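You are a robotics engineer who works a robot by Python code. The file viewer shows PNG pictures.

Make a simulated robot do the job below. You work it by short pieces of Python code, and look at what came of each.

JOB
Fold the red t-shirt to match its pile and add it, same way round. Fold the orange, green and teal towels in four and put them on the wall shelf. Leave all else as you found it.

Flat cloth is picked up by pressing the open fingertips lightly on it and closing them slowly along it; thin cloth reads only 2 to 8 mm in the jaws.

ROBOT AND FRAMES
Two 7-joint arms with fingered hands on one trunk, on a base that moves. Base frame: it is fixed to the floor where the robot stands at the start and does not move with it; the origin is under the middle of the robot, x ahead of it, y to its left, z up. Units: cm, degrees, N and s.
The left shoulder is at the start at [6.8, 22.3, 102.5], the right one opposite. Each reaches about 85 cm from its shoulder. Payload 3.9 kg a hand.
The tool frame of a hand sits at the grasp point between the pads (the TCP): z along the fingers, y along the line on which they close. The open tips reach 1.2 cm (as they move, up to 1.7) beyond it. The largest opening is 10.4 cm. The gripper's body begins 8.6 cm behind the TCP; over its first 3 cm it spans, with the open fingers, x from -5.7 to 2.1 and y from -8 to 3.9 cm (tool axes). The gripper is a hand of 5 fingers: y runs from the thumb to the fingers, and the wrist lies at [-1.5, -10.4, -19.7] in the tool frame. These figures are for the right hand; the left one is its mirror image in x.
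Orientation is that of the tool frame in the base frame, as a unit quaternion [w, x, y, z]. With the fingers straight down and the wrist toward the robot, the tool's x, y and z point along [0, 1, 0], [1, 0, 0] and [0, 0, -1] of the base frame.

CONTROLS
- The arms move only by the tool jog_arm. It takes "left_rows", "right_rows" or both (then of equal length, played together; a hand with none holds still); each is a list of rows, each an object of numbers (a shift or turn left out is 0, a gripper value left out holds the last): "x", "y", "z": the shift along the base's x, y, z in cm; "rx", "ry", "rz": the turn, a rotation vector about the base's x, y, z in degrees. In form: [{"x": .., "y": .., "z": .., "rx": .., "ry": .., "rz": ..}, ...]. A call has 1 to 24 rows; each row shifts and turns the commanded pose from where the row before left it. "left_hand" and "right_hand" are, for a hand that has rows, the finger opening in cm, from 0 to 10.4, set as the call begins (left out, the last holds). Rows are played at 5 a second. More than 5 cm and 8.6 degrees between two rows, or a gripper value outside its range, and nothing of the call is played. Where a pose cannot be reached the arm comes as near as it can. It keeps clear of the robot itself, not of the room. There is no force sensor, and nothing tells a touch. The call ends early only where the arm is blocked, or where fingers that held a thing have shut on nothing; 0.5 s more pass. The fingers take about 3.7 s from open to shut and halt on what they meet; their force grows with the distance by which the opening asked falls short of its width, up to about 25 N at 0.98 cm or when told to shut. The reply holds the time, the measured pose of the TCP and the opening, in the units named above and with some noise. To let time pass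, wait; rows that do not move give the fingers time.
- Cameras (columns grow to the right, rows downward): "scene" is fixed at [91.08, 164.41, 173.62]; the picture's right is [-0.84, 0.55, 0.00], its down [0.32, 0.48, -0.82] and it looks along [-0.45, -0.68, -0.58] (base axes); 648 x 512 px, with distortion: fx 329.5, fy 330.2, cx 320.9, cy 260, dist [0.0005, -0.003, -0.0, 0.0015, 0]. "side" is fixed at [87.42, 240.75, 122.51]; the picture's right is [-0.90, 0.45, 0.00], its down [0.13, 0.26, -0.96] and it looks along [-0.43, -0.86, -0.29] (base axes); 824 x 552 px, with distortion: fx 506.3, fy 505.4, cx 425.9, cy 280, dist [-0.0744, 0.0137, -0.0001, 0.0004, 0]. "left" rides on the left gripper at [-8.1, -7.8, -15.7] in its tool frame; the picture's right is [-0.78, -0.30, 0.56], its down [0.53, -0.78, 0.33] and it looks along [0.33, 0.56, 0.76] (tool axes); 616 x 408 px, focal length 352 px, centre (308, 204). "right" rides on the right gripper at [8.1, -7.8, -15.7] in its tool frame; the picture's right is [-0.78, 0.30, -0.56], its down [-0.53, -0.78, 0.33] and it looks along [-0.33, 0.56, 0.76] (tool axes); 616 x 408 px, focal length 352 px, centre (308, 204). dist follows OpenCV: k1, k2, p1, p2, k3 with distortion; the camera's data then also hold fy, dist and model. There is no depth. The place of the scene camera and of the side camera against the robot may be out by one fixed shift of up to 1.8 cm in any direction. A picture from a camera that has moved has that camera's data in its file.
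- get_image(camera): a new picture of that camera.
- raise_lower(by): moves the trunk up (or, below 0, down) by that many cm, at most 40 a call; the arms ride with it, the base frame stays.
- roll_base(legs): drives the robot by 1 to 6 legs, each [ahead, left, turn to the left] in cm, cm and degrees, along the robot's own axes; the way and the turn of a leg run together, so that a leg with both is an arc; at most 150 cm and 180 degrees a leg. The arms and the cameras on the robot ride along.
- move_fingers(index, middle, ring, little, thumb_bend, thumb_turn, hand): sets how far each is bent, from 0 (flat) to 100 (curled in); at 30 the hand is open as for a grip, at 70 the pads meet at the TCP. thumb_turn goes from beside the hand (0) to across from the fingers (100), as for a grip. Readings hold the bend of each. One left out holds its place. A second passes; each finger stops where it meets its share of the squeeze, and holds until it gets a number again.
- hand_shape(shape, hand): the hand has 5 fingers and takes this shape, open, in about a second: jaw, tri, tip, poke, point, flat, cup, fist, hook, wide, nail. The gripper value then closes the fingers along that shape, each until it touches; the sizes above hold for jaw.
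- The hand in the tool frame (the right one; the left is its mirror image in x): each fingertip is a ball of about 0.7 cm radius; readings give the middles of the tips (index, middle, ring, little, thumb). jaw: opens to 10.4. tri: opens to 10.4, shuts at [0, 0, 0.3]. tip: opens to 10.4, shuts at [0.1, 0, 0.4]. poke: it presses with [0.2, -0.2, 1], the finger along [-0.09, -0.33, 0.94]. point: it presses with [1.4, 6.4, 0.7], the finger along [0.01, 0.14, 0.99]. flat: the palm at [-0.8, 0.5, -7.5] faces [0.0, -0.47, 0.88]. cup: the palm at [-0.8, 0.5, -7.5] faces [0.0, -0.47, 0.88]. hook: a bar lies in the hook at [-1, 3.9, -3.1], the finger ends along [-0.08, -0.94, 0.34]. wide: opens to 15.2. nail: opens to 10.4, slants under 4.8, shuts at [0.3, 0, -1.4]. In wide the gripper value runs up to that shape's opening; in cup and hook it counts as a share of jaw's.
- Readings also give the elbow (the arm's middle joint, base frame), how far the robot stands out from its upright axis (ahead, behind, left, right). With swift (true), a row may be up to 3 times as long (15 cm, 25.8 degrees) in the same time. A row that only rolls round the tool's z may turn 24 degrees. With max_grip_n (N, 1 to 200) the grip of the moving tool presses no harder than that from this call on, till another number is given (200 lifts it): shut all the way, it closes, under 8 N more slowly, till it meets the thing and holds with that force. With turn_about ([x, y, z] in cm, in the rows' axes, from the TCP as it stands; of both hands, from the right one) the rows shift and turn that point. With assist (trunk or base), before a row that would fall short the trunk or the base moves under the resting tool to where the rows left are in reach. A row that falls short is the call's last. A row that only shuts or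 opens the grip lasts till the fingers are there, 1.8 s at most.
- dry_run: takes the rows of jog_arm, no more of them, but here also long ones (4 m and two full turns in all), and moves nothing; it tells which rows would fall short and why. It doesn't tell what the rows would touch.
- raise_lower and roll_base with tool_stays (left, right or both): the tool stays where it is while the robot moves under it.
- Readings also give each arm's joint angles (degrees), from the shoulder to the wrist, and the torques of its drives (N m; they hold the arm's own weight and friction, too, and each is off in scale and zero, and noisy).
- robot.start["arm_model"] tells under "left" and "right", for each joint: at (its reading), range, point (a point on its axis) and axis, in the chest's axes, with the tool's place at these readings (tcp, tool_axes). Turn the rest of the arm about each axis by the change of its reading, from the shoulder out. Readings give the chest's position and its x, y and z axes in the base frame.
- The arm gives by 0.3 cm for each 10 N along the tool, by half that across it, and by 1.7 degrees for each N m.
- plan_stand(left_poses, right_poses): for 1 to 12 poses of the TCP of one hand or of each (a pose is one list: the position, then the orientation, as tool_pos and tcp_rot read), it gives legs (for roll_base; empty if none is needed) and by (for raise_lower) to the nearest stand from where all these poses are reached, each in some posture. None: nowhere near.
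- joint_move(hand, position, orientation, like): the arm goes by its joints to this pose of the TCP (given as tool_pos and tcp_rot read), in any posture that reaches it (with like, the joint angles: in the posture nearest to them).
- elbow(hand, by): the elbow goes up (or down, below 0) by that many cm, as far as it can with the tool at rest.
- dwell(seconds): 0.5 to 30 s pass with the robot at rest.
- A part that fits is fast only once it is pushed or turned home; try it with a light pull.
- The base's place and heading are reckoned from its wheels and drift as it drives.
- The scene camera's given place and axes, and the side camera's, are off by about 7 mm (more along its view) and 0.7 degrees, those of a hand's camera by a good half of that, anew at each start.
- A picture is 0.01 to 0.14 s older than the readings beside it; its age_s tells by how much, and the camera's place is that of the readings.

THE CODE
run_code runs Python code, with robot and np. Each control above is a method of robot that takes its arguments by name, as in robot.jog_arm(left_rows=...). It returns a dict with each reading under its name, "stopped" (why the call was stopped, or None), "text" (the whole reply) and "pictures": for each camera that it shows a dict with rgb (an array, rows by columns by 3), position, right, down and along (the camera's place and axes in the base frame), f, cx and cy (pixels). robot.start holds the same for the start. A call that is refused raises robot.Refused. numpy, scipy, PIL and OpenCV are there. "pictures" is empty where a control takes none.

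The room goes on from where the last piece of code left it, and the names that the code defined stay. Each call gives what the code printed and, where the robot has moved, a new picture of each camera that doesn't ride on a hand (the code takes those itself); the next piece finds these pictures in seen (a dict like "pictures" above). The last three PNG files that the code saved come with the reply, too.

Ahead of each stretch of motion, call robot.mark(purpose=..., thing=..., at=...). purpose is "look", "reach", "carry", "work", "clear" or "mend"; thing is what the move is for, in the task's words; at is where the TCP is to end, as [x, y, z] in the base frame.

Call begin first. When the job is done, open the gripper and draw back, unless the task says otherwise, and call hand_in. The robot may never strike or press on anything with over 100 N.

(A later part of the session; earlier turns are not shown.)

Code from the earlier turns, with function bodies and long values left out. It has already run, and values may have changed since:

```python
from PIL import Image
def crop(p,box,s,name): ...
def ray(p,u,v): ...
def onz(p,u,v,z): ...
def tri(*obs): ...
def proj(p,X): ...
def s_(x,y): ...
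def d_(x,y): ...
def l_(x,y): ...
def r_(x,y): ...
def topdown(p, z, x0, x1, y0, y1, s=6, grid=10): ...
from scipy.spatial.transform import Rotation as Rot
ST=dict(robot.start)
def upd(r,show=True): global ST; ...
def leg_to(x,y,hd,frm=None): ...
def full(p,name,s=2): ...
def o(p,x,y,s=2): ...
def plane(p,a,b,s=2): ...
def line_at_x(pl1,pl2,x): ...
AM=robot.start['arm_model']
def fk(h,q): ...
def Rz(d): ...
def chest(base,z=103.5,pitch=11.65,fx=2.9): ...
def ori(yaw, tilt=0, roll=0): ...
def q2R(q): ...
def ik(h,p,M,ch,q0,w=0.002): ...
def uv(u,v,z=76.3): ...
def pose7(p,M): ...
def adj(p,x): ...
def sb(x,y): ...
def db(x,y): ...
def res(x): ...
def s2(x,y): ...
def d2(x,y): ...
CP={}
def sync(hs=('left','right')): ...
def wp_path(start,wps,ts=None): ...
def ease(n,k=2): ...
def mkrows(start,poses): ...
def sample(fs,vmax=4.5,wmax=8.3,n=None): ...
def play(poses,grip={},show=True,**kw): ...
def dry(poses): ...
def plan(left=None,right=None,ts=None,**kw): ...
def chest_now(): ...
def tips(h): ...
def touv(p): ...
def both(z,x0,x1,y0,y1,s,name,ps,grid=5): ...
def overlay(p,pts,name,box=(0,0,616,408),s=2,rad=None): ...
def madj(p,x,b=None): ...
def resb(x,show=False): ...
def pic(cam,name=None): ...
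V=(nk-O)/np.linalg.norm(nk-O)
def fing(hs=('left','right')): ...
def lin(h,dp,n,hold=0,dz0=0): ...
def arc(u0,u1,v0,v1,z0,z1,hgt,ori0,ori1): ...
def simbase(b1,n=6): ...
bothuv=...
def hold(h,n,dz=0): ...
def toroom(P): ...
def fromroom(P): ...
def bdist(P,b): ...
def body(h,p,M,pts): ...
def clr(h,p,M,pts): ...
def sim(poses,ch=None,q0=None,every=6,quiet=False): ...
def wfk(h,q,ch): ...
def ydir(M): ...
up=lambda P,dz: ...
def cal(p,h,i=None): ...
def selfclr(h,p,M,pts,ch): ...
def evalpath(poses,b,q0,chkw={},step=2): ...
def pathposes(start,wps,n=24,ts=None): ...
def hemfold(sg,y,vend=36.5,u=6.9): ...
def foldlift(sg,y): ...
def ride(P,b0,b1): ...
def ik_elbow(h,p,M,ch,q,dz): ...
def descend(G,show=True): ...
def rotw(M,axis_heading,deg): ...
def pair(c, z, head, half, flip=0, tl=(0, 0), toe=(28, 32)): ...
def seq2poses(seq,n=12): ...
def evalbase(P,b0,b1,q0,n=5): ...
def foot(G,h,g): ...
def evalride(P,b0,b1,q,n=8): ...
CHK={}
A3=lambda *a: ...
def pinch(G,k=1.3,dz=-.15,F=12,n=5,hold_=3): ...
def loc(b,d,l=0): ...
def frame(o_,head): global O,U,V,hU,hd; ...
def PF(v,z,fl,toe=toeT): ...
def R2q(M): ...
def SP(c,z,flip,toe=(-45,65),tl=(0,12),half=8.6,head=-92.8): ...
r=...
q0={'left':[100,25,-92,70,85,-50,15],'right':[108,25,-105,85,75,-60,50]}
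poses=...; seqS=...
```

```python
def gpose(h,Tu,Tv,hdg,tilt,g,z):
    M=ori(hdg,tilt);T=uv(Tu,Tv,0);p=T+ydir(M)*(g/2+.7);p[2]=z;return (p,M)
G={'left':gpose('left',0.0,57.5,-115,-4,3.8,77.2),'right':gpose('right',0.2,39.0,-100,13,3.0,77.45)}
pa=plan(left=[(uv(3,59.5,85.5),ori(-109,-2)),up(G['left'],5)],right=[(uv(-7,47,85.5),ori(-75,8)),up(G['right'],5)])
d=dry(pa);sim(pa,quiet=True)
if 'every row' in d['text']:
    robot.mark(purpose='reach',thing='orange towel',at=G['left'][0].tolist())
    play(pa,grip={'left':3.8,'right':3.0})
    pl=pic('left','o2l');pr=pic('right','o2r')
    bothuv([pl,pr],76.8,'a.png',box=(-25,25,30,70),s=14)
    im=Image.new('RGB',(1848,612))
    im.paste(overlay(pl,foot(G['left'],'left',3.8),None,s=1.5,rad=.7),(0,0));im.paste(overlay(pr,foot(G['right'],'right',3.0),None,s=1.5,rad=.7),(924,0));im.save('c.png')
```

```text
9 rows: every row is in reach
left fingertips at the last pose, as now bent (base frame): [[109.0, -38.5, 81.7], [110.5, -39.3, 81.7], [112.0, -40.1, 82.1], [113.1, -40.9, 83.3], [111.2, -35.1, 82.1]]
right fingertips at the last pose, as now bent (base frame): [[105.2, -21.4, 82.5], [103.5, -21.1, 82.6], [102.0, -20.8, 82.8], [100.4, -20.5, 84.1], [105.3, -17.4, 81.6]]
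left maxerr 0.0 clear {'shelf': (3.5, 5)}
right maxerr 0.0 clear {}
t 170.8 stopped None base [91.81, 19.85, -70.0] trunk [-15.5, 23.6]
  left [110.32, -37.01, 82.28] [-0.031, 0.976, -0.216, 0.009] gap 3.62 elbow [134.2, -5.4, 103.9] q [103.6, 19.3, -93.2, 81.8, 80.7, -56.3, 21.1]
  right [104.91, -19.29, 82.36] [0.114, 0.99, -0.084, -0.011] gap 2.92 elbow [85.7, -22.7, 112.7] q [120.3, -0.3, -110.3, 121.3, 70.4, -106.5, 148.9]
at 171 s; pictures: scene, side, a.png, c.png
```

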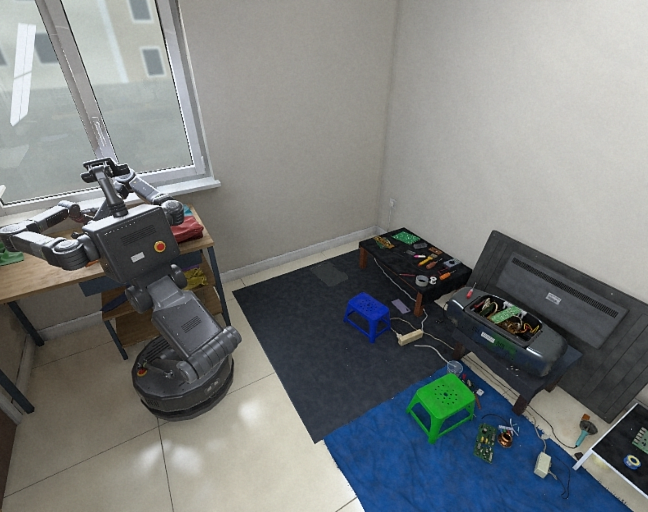

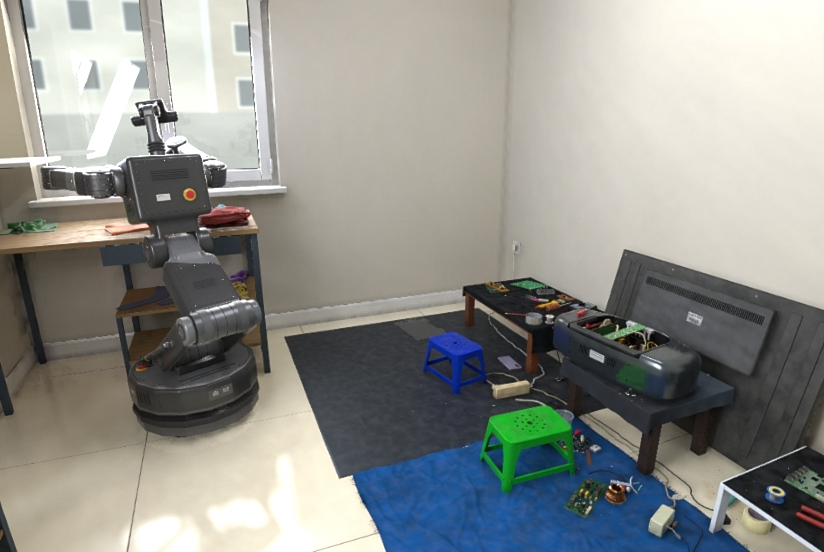

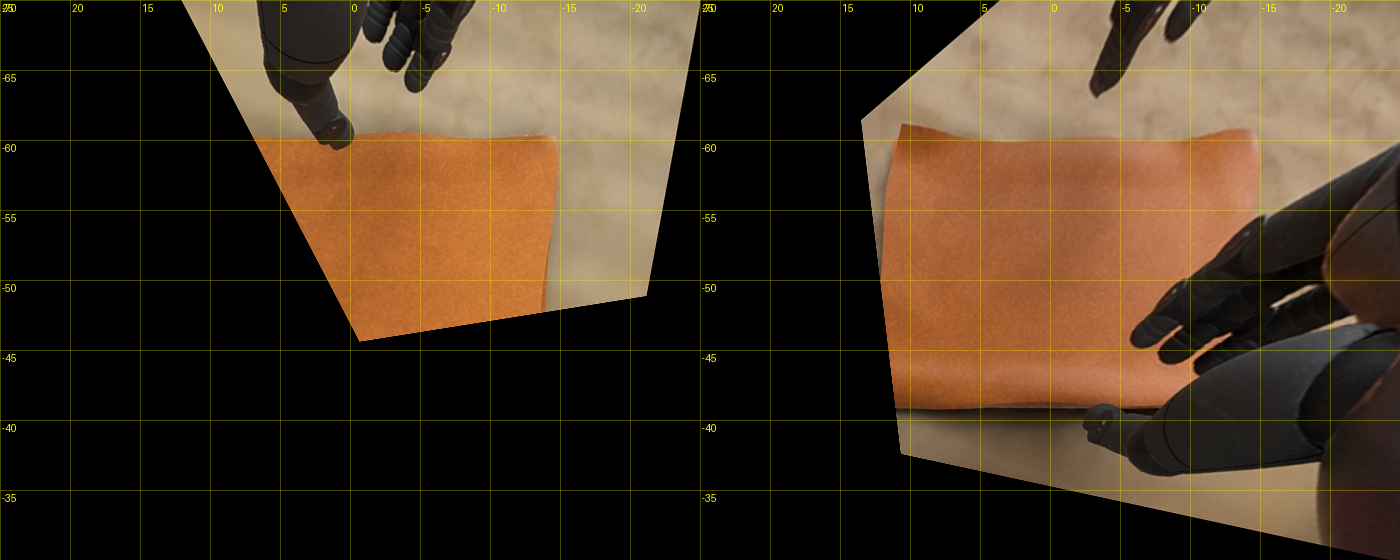

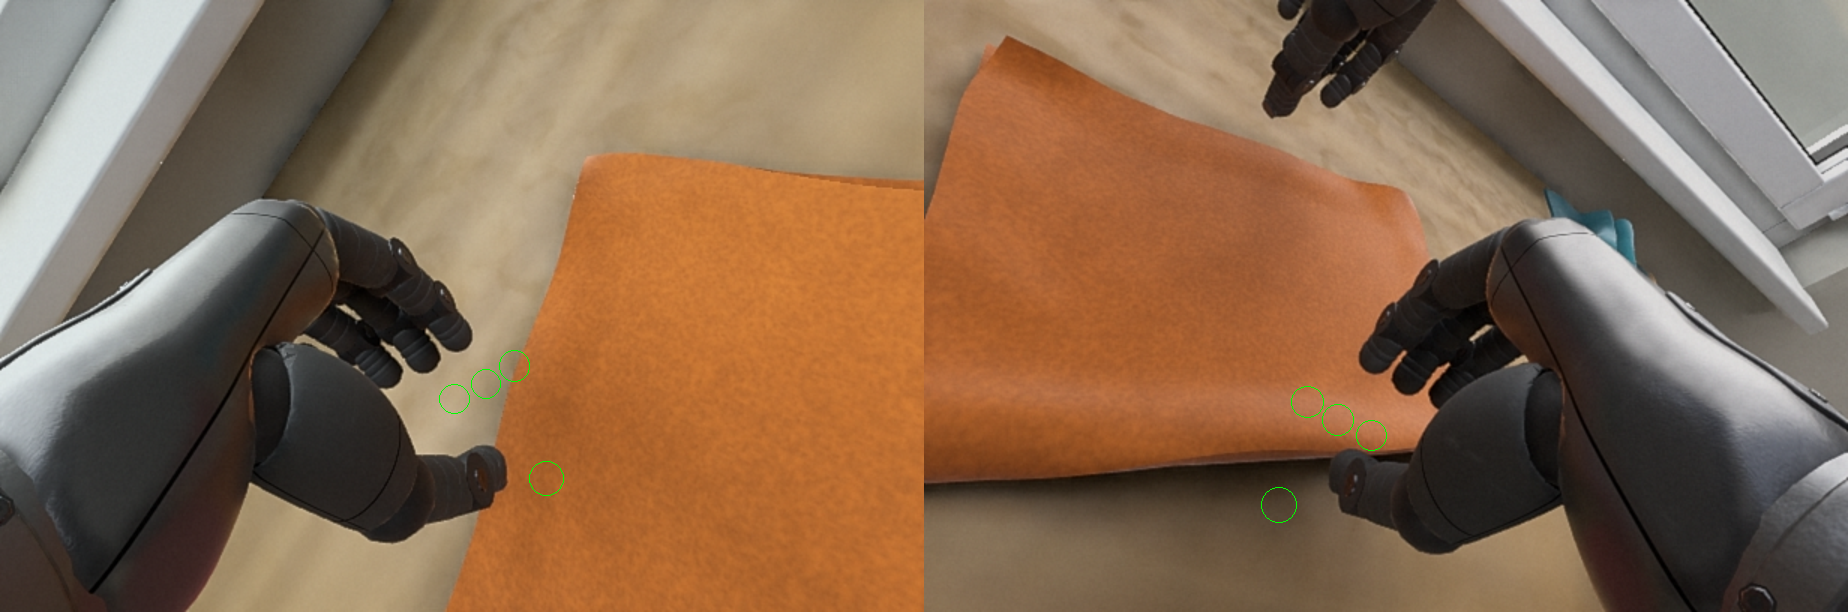

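```python
G={'left':gpose('left',0.1,57.7,-115,-4,3.8,77.2),'right':gpose('right',0.3,39.7,-100,13,3.0,77.45)}
kk={'left':-1.5,'right':0.9}
Pe={h:(G[h][0]+ydir(G[h][1])*kk[h]+A3(0,0,-.2),G[h][1]) for h in G}
d=dry({h:[G[h],Pe[h],up(Pe[h],4)] for h in G})
if 'every row' in d['text']:
    descend(G,show=False);fing()
    pinch(G,k=kk,dz=-.15,F=12,n=6,hold_=3)
    pl=pic('left','o3l');pr=pic('right','o3r')
    im=Image.new('RGB',(1232,408));im.paste(Image.fromarray(pl['rgb']),(0,0));im.paste(Image.fromarray(pr['rgb']),(616,0));im=im.resize((1848,612));im.save('c.png')
```

```text
3 rows: every row is in reach
left fingertips at the last pose, as now bent (base frame): [[109.5, -37.9, 80.4], [111.0, -38.6, 80.4], [112.5, -39.4, 80.8], [113.8, -40.3, 82.0], [112.3, -33.4, 80.9]]
right fingertips at the last pose, as now bent (base frame): [[105.3, -23.1, 81.3], [103.7, -22.8, 81.3], [102.1, -22.5, 81.7], [100.6, -22.1, 82.9], [105.5, -18.7, 80.4]]
left cmd [110.73 -37.04  77.2 ] meas [110.46, -37.1, 77.5] gap 3.64 [[-0.58, 2.66, 0.41], [1.1, 2.66, 0.44], [2.84, 2.72, -0.01], [4.38, 2.87, -1.17], [-0.01, -2.68, 0.27]] [55.0, 55.0, 55.0, 55.0, 57.0, 100.0] [15.66, -1.87, 4.72, -0.41, 0.04, 0.4, 0.28]
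right cmd [105.48 -19.87  77.45] meas [105.27, -19.85, 77.67] gap 2.96 [[0.68, 2.17, 0.41], [-1.08, 2.23, 0.42], [-2.71, 2.17, 0.03], [-4.18, 2.4, -1.23], [-0.04, -2.22, 0.29]] [58.0, 59.0, 59.0, 59.0, 58.0, 100.0] [10.49, 1.55, 3.96, -0.83, -0.21, -0.3, -0.07]
left cmd [111.36 -35.68  77.05] meas [111.07, -35.73, 77.54] gap 0.0 [[-0.61, 0.48, 0.49], [1.21, 0.41, 0.58], [2.82, -0.1, -0.09], [4.3, 0.23, -1.11], [0.16, -1.13, 0.3]] [68.0, 70.0, 72.0, 72.0, 68.0, 100.0] [14.22, -1.04, 3.53, -0.9, -0.71, 0.02, 0.23]
right cmd [105.32 -20.76  77.3 ] meas [105.13, -20.85, 77.57] gap 0.0 [[0.56, 0.39, 0.54], [-1.12, 0.34, 0.33], [-2.81, 0.12, 0.14], [-4.35, 0.06, -1.17], [-0.1, -1.33, 0.44]] [69.0, 71.0, 71.0, 72.0, 68.0, 100.0] [9.37, 0.64, 3.61, -0.36, 0.32, 0.17, -0.04]
at 174 s; pictures: scene, side, c.png
```

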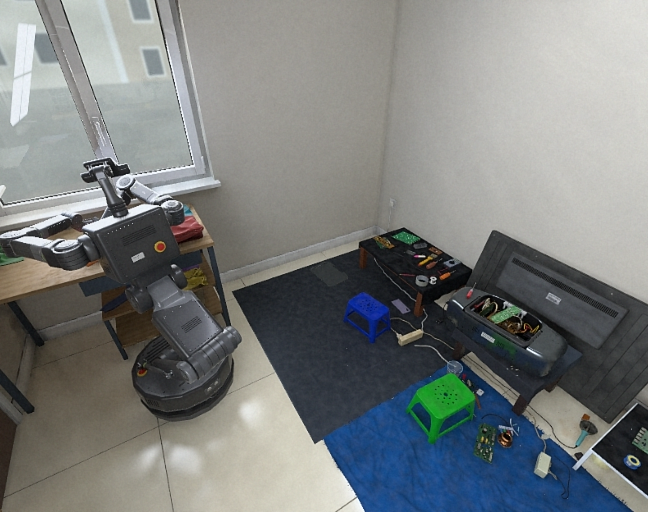

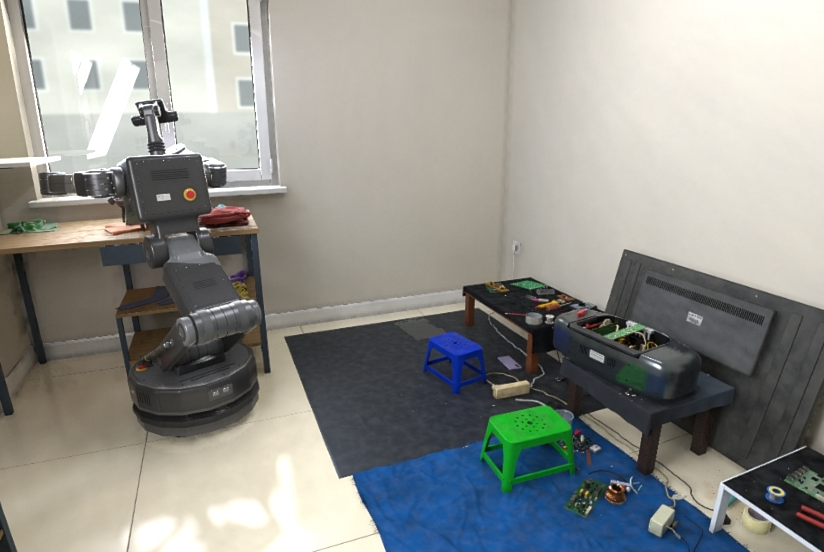

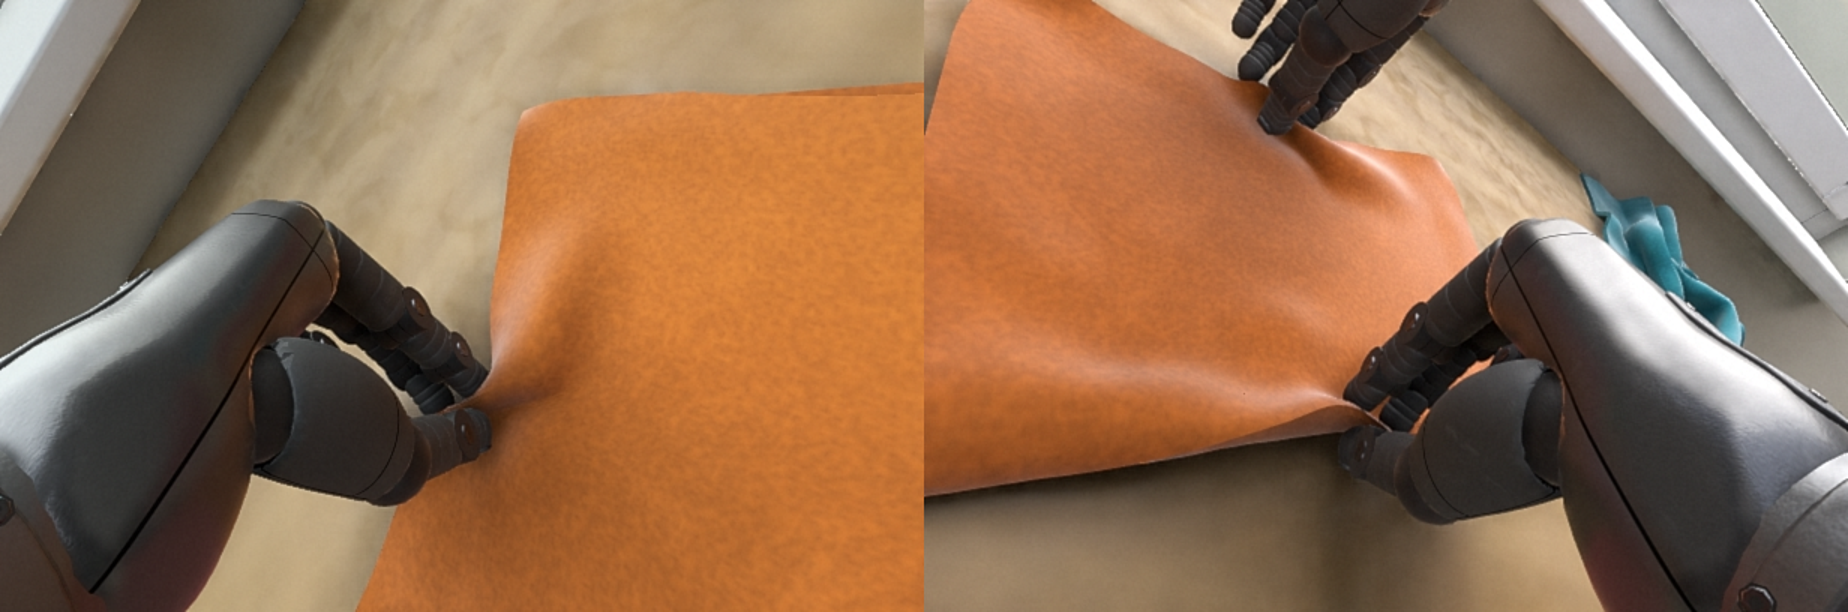

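```python
robot.mark(purpose='work',thing='orange towel',at=(CP['left'][0]+A3(0,0,18)).tolist())
vv=np.r_[V,0]
pa=plan(left=[(CP['left'][0]+A3(0,0,6.5)+vv*.4,CP['left'][1])],right=[(CP['right'][0]+A3(0,0,6.3)-vv*.3,CP['right'][1])],n=5)
play(pa)
pl=pic('left','o4l');pr=pic('right','o4r');pd=pic('side');ps=pic('scene')
im=Image.new('RGB',(1232,408));im.paste(Image.fromarray(pl['rgb']),(0,0));im.paste(Image.fromarray(pr['rgb']),(616,0));im=im.resize((1848,612));im.save('c.png')
crop(pd,(60,170,200,260),7,'b.png')
```

```text
t 176.6 stopped None base [91.81, 19.85, -70.0] trunk [-15.5, 23.6]
  left [111.31, -36.18, 83.6] [-0.032, 0.976, -0.216, 0.008] gap 0.0 elbow [135.2, -4.6, 104.5] q [104.4, 21.5, -92.1, 83.9, 81.6, -57.8, 20.6]
  right [105.02, -20.57, 83.58] [0.114, 0.99, -0.088, -0.011] gap 0.0 elbow [84.7, -22.8, 113.6] q [121.6, 1.4, -109.8, 120.1, 70.6, -105.7, 146.0]
at 177 s; pictures: scene, side, c.png, b.png
```

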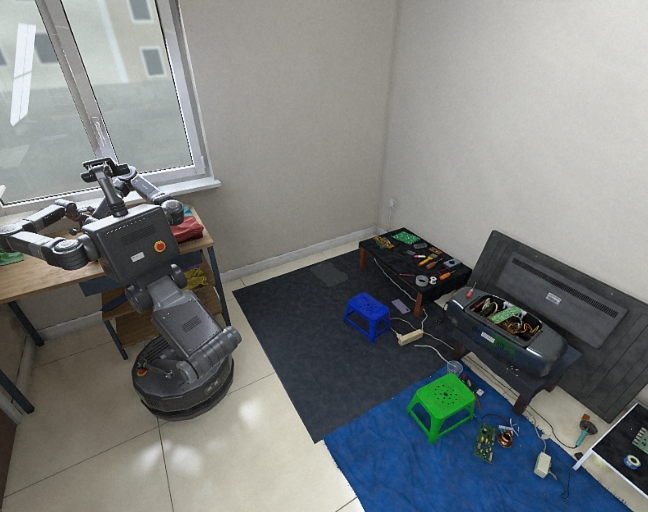

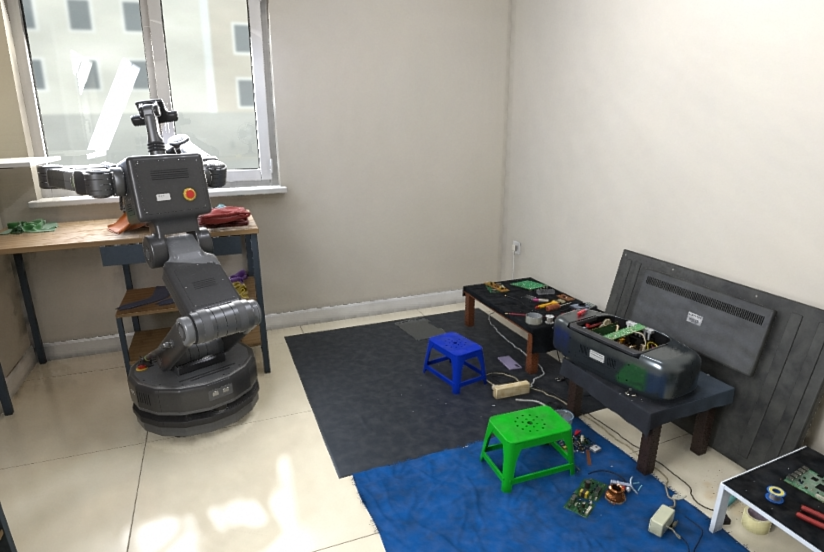

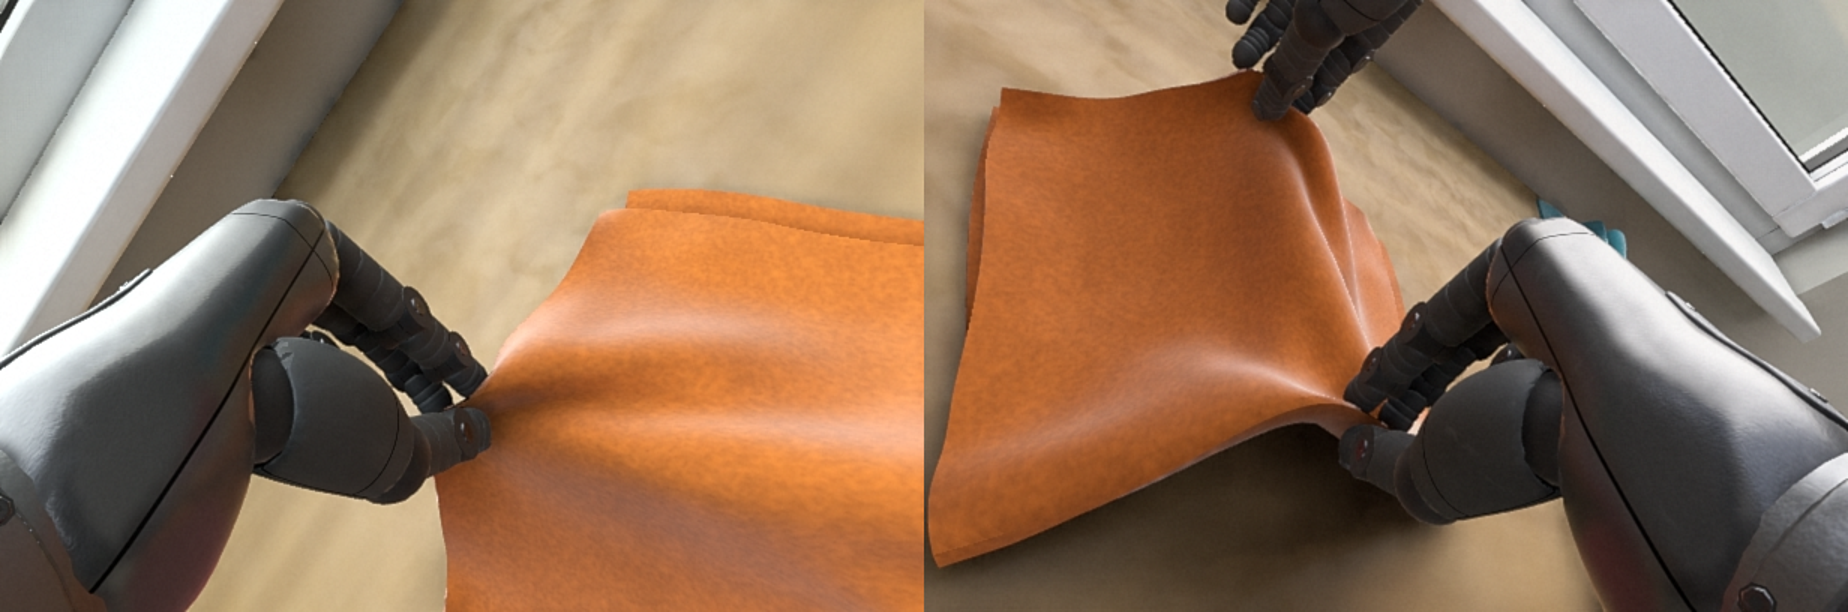

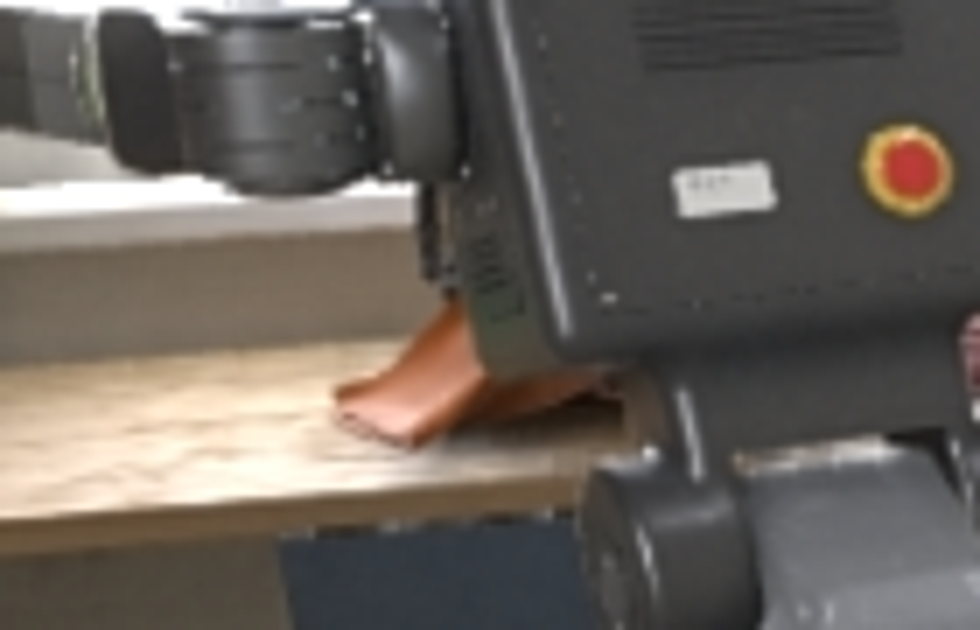

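```python
for nm,p,x,y,z in [('low right',pl,630,190,76.5),('top right',pl,601,211,77.3),('low left',pr,994-924,108,76.5),('top left',pr,1003-924,88,77.8),('near left',pr,940-924,566,76.5)]:
    print(nm,touv(onz(*o(p,x,y,1.5),z)))
crop(pl,(230,90,520,330),4,'a.png');crop(pr,(0,0,330,200),4,'b.png')
```

```text
low right [-12.6  57.9]
top right [-11.1  58.7]
low left [10.2 59.2]
top left [10.  59.2]
near left [10.1 40.2]
at 177 s; pictures: a.png, b.png
```

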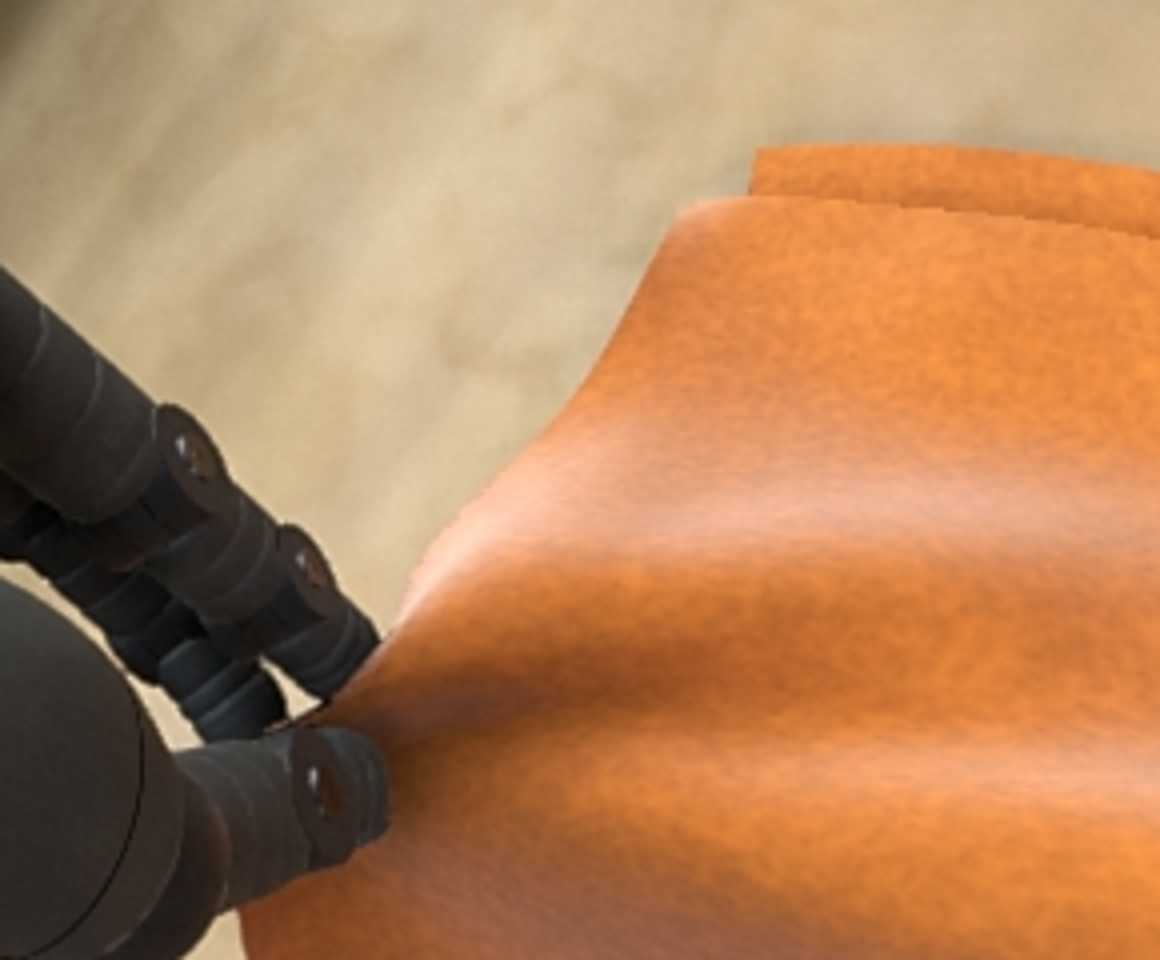

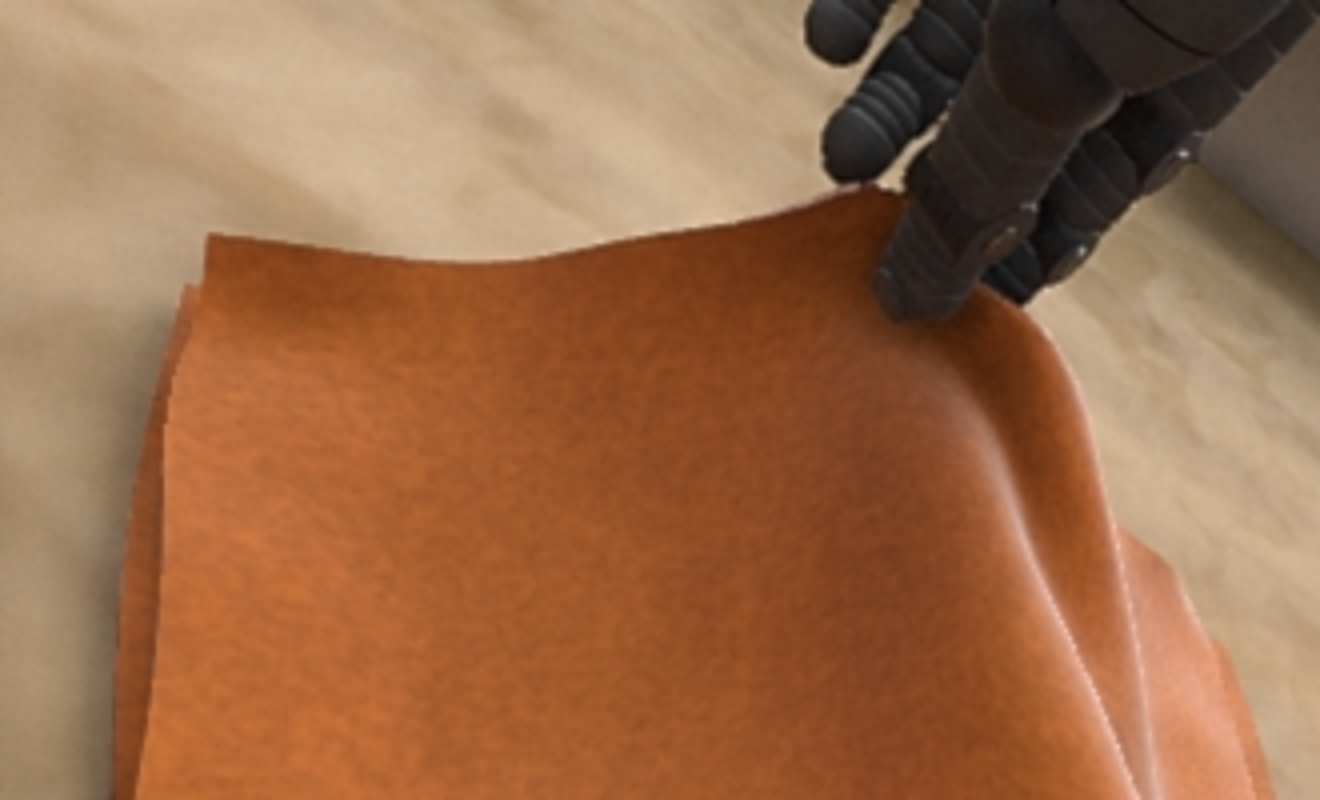

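```python
r=robot.raise_lower(by=22);upd(r);sync();print(r['chest position'],r['chest axes'],r['stands out'])
pl=pic('left','o5l');pr=pic('right','o5r');pd=pic('side');ps=pic('scene')
im=Image.new('RGB',(1232,408));im.paste(Image.fromarray(pl['rgb']),(0,0));im.paste(Image.fromarray(pr['rgb']),(616,0));im=im.resize((1848,612));im.save('c.png')
crop(pd,(40,110,220,250),6,'b.png')
```

```text
t 180.0 stopped None base [91.81, 19.84, -70.0] trunk [-37.5, 1.6]
  left [111.24, -36.23, 105.45] [-0.033, 0.976, -0.216, 0.007] gap 0.0 elbow [128.3, -1.6, 118.4] q [74.7, 11.2, -61.3, 66.3, 63.4, -73.0, 2.6]
  right [104.97, -20.61, 105.46] [0.116, 0.989, -0.086, -0.009] gap 0.0 elbow [79.9, -20.4, 126.9] q [91.9, 8.1, -98.7, 111.7, 50.1, -115.5, 127.4]
[90.93, 22.34, 126.1] [[0.342, -0.9397, -0.0039], [0.9397, 0.342, -0.0002], [0.0015, -0.0036, 1.0]] [66.0, 31.0, 35.0, 31.0]
at 181 s; pictures: scene, side, c.png, b.png
```

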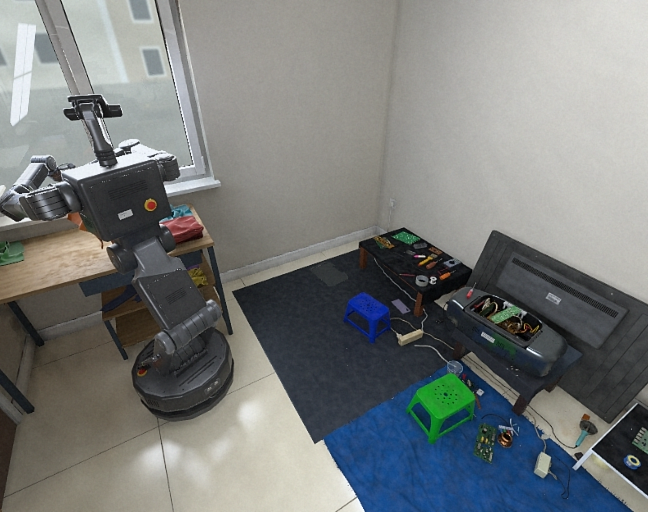

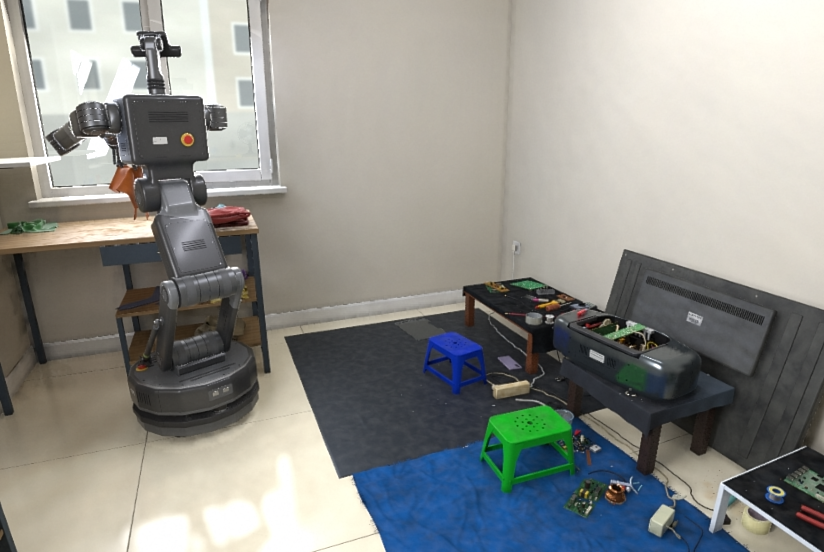

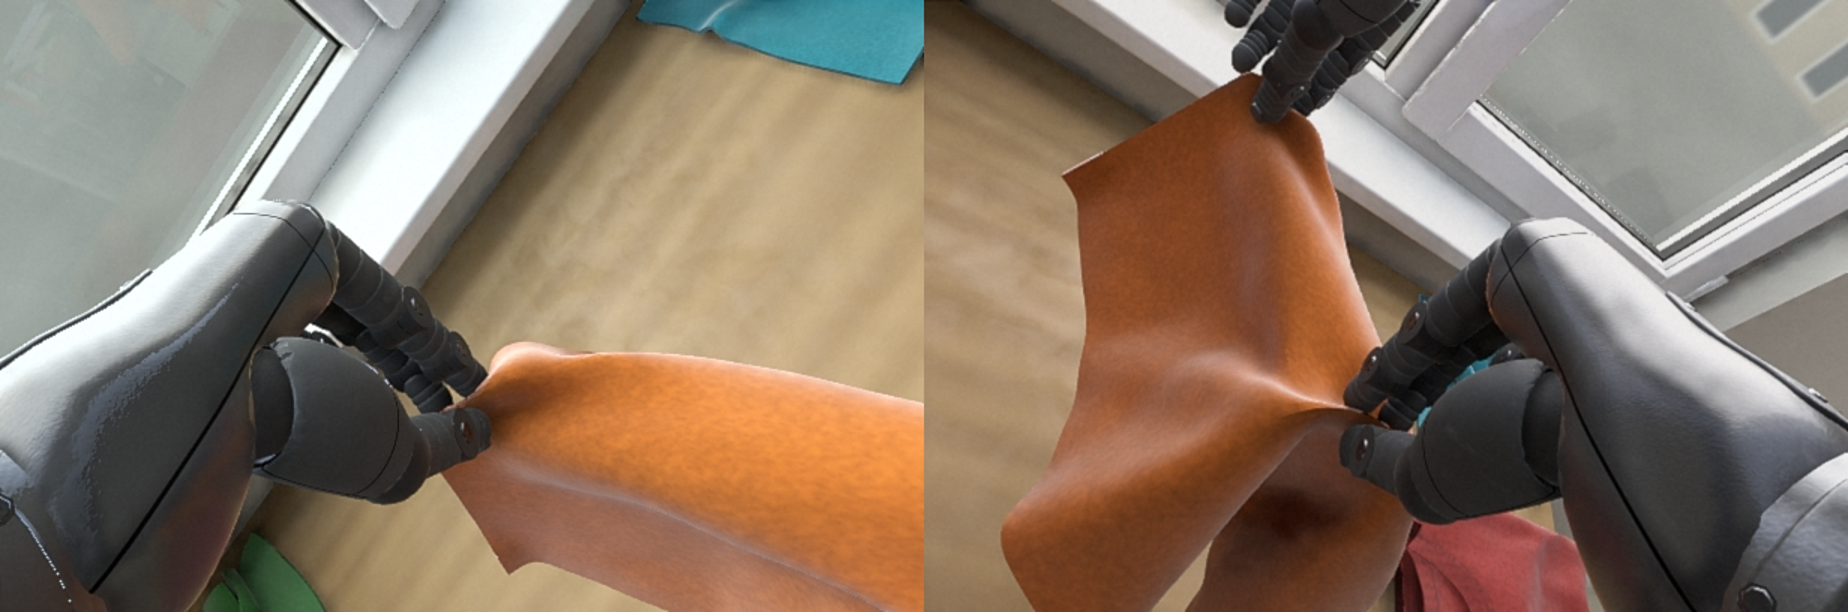

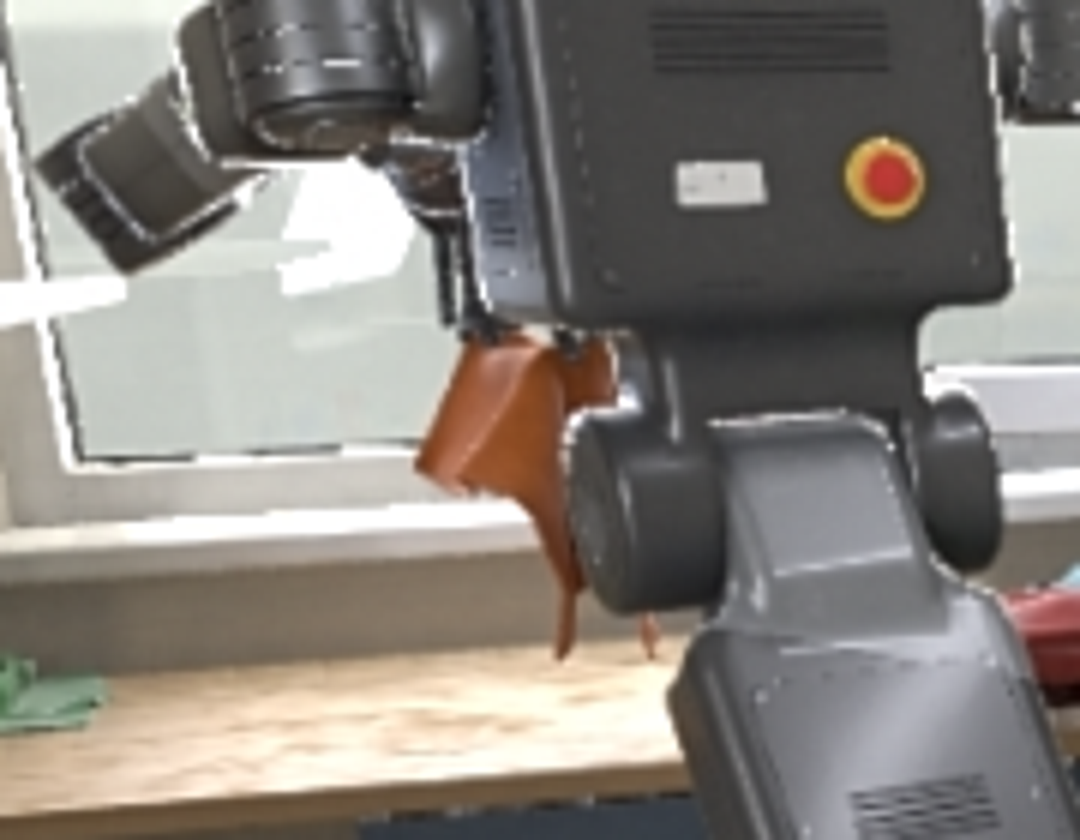

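```python
crop(ps,(40,180,160,280),8,'a.png');full(pr,'b.png');
for (x,y) in ((134.2,219.7),(148.3,219.2),(109.5,187.5)):
    oo,rr=ray(pd,x,y)
    print([(oo+rr*(yy-oo[1])/rr[1]).round(1).tolist() for yy in (-10,-15,-20,-25,-30)])
print(CP)
```

```text
[[107.6, -10.0, 82.2], [108.0, -15.0, 81.4], [108.4, -20.0, 80.7], [108.8, -25.0, 79.9], [109.2, -30.0, 79.1]]
[[101.9, -10.0, 82.0], [102.2, -15.0, 81.2], [102.5, -20.0, 80.4], [102.8, -25.0, 79.7], [103.0, -30.0, 78.9]]
[[115.5, -10.0, 96.9], [116.0, -15.0, 96.4], [116.6, -20.0, 95.9], [117.1, -25.0, 95.4], [117.7, -30.0, 94.9]]
{'left': (array([111.24, -36.23, 105.45]), array([[ 9.06624549e-01, -4.21014225e-01,  2.79096734e-02],
       [-4.21937883e-01, -9.04545318e-01,  6.13692934e-02],
       [-5.91781041e-04, -6.74150564e-02, -9.97724842e-01]])), 'right': (array([104.97, -20.61, 105.46]), array([[ 0.98503184, -0.1681791 , -0.03778975],
       [-0.17235905, -0.95825651, -0.2281158 ],
       [ 0.00215204,  0.23121473, -0.97290036]]))}
at 181 s; pictures: a.png, b.png
```

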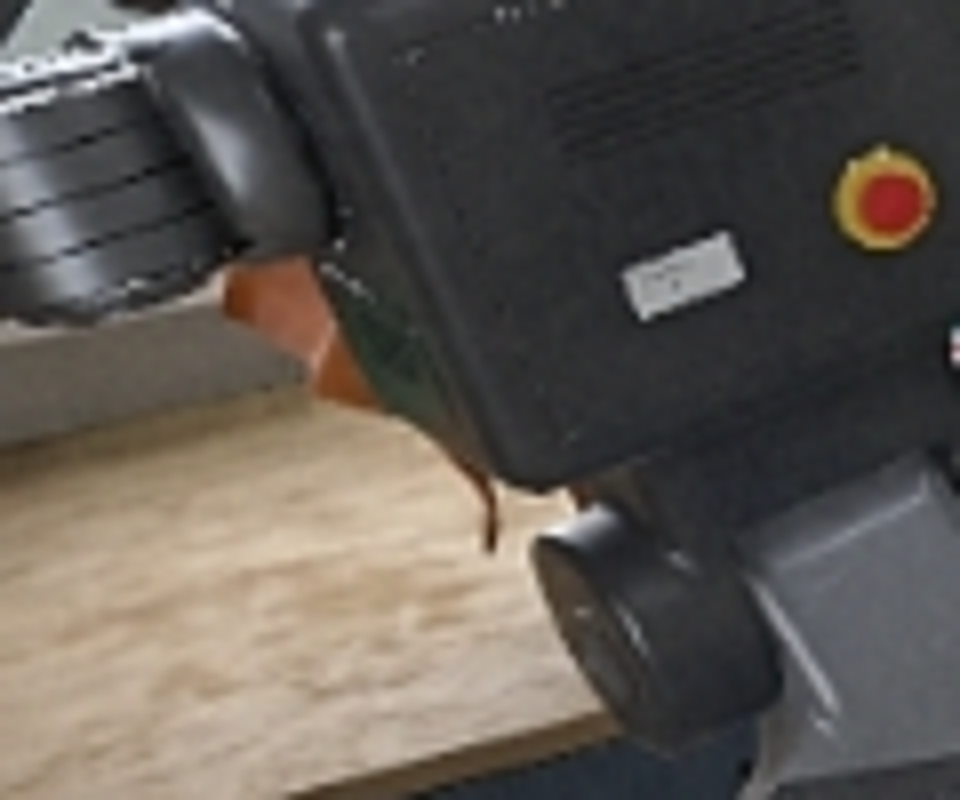

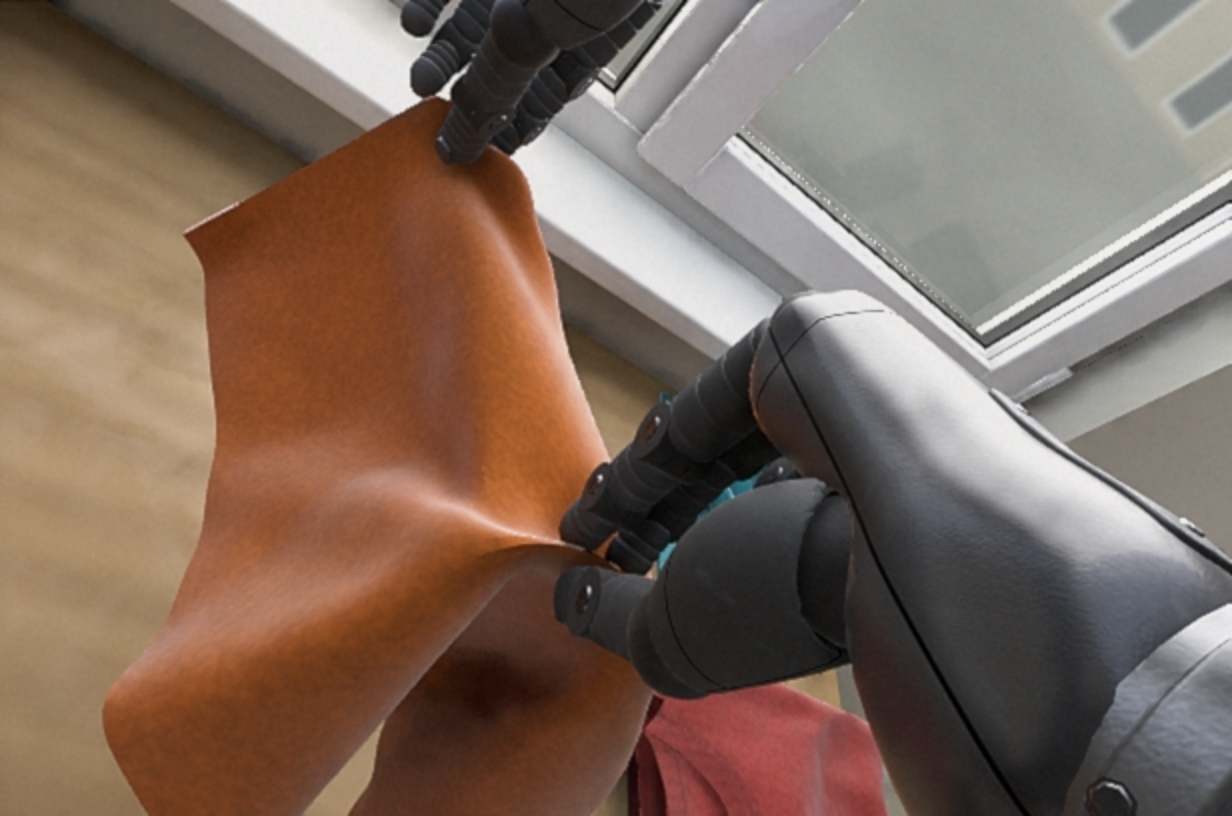

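```python
CPS=dict(CP)
def rig(Nxy,z,rot,P=CPS,ref='right'):
    M=Rz(rot);p0=P[ref][0]
    return {h:(np.r_[Nxy,z]+M@(P[h][0]-p0),M@P[h][1]) for h in P}
seq=[rig((97,-20.5),105.5,30),rig((92,-19.5),103.5,56),rig((94,-20.5),99,58),rig((104,-25),90,58),rig((108.5,-29.5),83,58),rig((109.3,-31.3),78.6,58)]
pa=plan(left=[s['left'] for s in seq],right=[s['right'] for s in seq],vmax=3.5)
d=dry(pa);sim(pa,every=4)
```

```text
24 rows: every row is in reach
left fingertips at the last pose, as now bent (base frame): [[125.8, -34.9, 78.2], [127.3, -34.0, 78.1], [128.2, -32.6, 78.7], [129.7, -32.1, 79.9], [125.4, -33.1, 78.5]]
right fingertips at the last pose, as now bent (base frame): [[110.0, -31.2, 78.4], [109.0, -32.4, 78.4], [107.5, -33.3, 78.7], [106.3, -34.3, 79.9], [108.4, -30.5, 78.0]]
  l 0 [111. -36. 105.] q [ 75.  11. -61.  67.  62. -73.   5.] err 0.0 elb [129.  -2. 118.] wr [116. -28. 126.]
  l 4 [111. -33. 105.] q [ 73.  15. -63.  82.  50. -81.  34.] err 0.0 elb [130.  -1. 117.] wr [113. -24. 126.]
  l 8 [109. -27. 105.] q [ 69.  16. -65.  99.  40. -98.  64.] err 0.0 elb [130.   0. 115.] wr [108. -18. 125.]
  l 12 [110. -23. 100.] q [  63.   16.  -68.  104.   32. -106.   81.] err 0.0 elb [130.   2. 112.] wr [106. -15. 120.]
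  l 16 [118. -27.  92.] q [ 58.  24. -70.  93.  29. -87.  73.] err 0.0 elb [133.   6. 110.] wr [115. -18. 112.]
  l 20 [125. -32.  84.] q [ 56.  20. -71.  66.  29. -66.  64.] err 0.0 elb [131.   5. 109.] wr [121. -24. 104.]
  l 23 [126. -34.  79.] q [ 56.  13. -71.  48.  29. -54.  60.] err 0.0 elb [127.   3. 108.] wr [122. -26.  99.]
left maxerr 0.0 clear {'table': (4.9, 23)}
  r 0 [105. -21. 105.] q [  94.    9. -101.  114.   52. -113.  128.] err 0.0 elb [ 79. -21. 128.] wr [105.  -6. 122.]
  r 4 [ 99. -21. 105.] q [  98.   26. -106.  132.   42.  -99.  116.] err 0.0 elb [ 70. -22. 130.] wr [ 95.  -6. 122.]
  r 8 [ 94. -20. 105.] q [ 101.   48. -113.  142.   31.  -74.   96.] err 0.4 elb [ 58. -19. 130.] wr [ 85.  -9. 122.]
  r 12 [ 93. -20. 100.] q [  96.   56. -119.  138.   19.  -53.   83.] err 0.0 elb [ 53. -16. 127.] wr [ 82. -11. 117.]
  r 16 [102. -24.  92.] q [  83.   38. -116.  117.   12.  -50.   90.] err 0.0 elb [ 63. -20. 122.] wr [ 90. -15. 109.]
  r 20 [108. -29.  84.] q [  74.   24. -115.   90.    9.  -38.   91.] err 0.0 elb [ 71. -20. 116.] wr [ 96. -20. 100.]
  r 23 [109. -31.  79.] q [  67.   19. -114.   76.    5.  -31.   93.] err 0.0 elb [ 73. -19. 113.] wr [ 97. -23.  95.]
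right maxerr 0.9 clear {'table': (5.7, 23)}
at 183 s; pictures: scene, side
```

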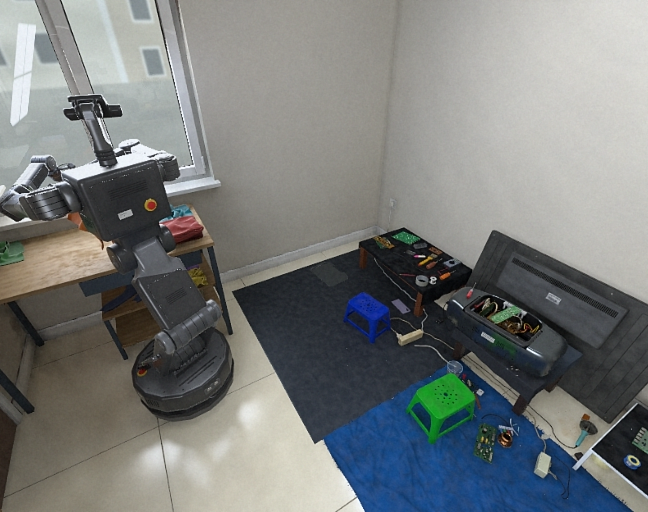

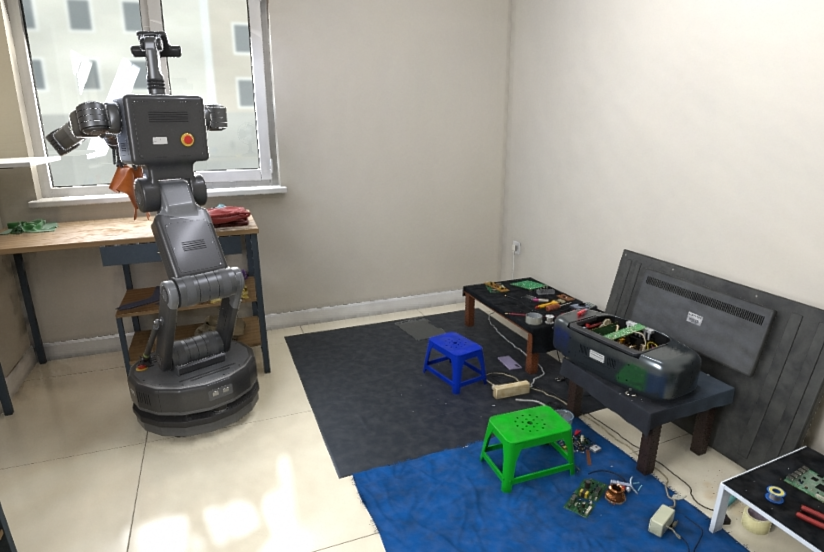

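```python
seq=[rig((98,-23),105.5,30),rig((93,-24),103.5,56),rig((95,-24.7),99,58),rig((104.3,-28),90,58),rig((108.5,-31.8),83,58),rig((109.3,-33.3),78.8,58)]
pa=plan(left=[s['left'] for s in seq],right=[s['right'] for s in seq],vmax=3.3)
d=dry(pa);sim(pa,quiet=True)
if 'every row' in d['text']:
    robot.mark(purpose='mend',thing='orange towel',at=seq[-1]['right'][0].tolist())
    play(pa)
    pl=pic('left','o6l');pr=pic('right','o6r');pd=pic('side');ps=pic('scene')
    im=Image.new('RGB',(1232,408));im.paste(Image.fromarray(pl['rgb']),(0,0));im.paste(Image.fromarray(pr['rgb']),(616,0));im=im.resize((1848,612));im.save('c.png')
    crop(ps,(20,190,200,280),6,'b.png')
```

```text
24 rows: every row is in reach
left fingertips at the last pose, as now bent (base frame): [[125.8, -36.9, 78.4], [127.2, -36.0, 78.4], [128.2, -34.6, 78.9], [129.7, -34.1, 80.1], [125.3, -35.1, 78.7]]
right fingertips at the last pose, as now bent (base frame): [[110.1, -33.2, 78.6], [109.0, -34.4, 78.6], [107.5, -35.3, 78.9], [106.4, -36.3, 80.1], [108.4, -32.5, 78.2]]
left maxerr 0.0 clear {'table': (5.1, 23)}
right maxerr 0.0 clear {'table': (5.9, 23)}
t 189.4 stopped None base [91.81, 19.85, -70.0] trunk [-37.5, 1.6]
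  left [125.88, -36.19, 78.9] [-0.035, 0.959, 0.282, -0.009] gap 0.0 elbow [125.2, 0.9, 109.5] q [58.5, 7.8, -72.7, 37.6, 32.5, -50.7, 56.4]
  right [109.31, -33.25, 78.92] [0.105, 0.908, 0.402, 0.045] gap 0.0 elbow [72.9, -18.8, 112.9] q [66.8, 18.6, -111.3, 71.6, 8.8, -28.0, 86.9]
at 190 s; pictures: scene, side, c.png, b.png
```

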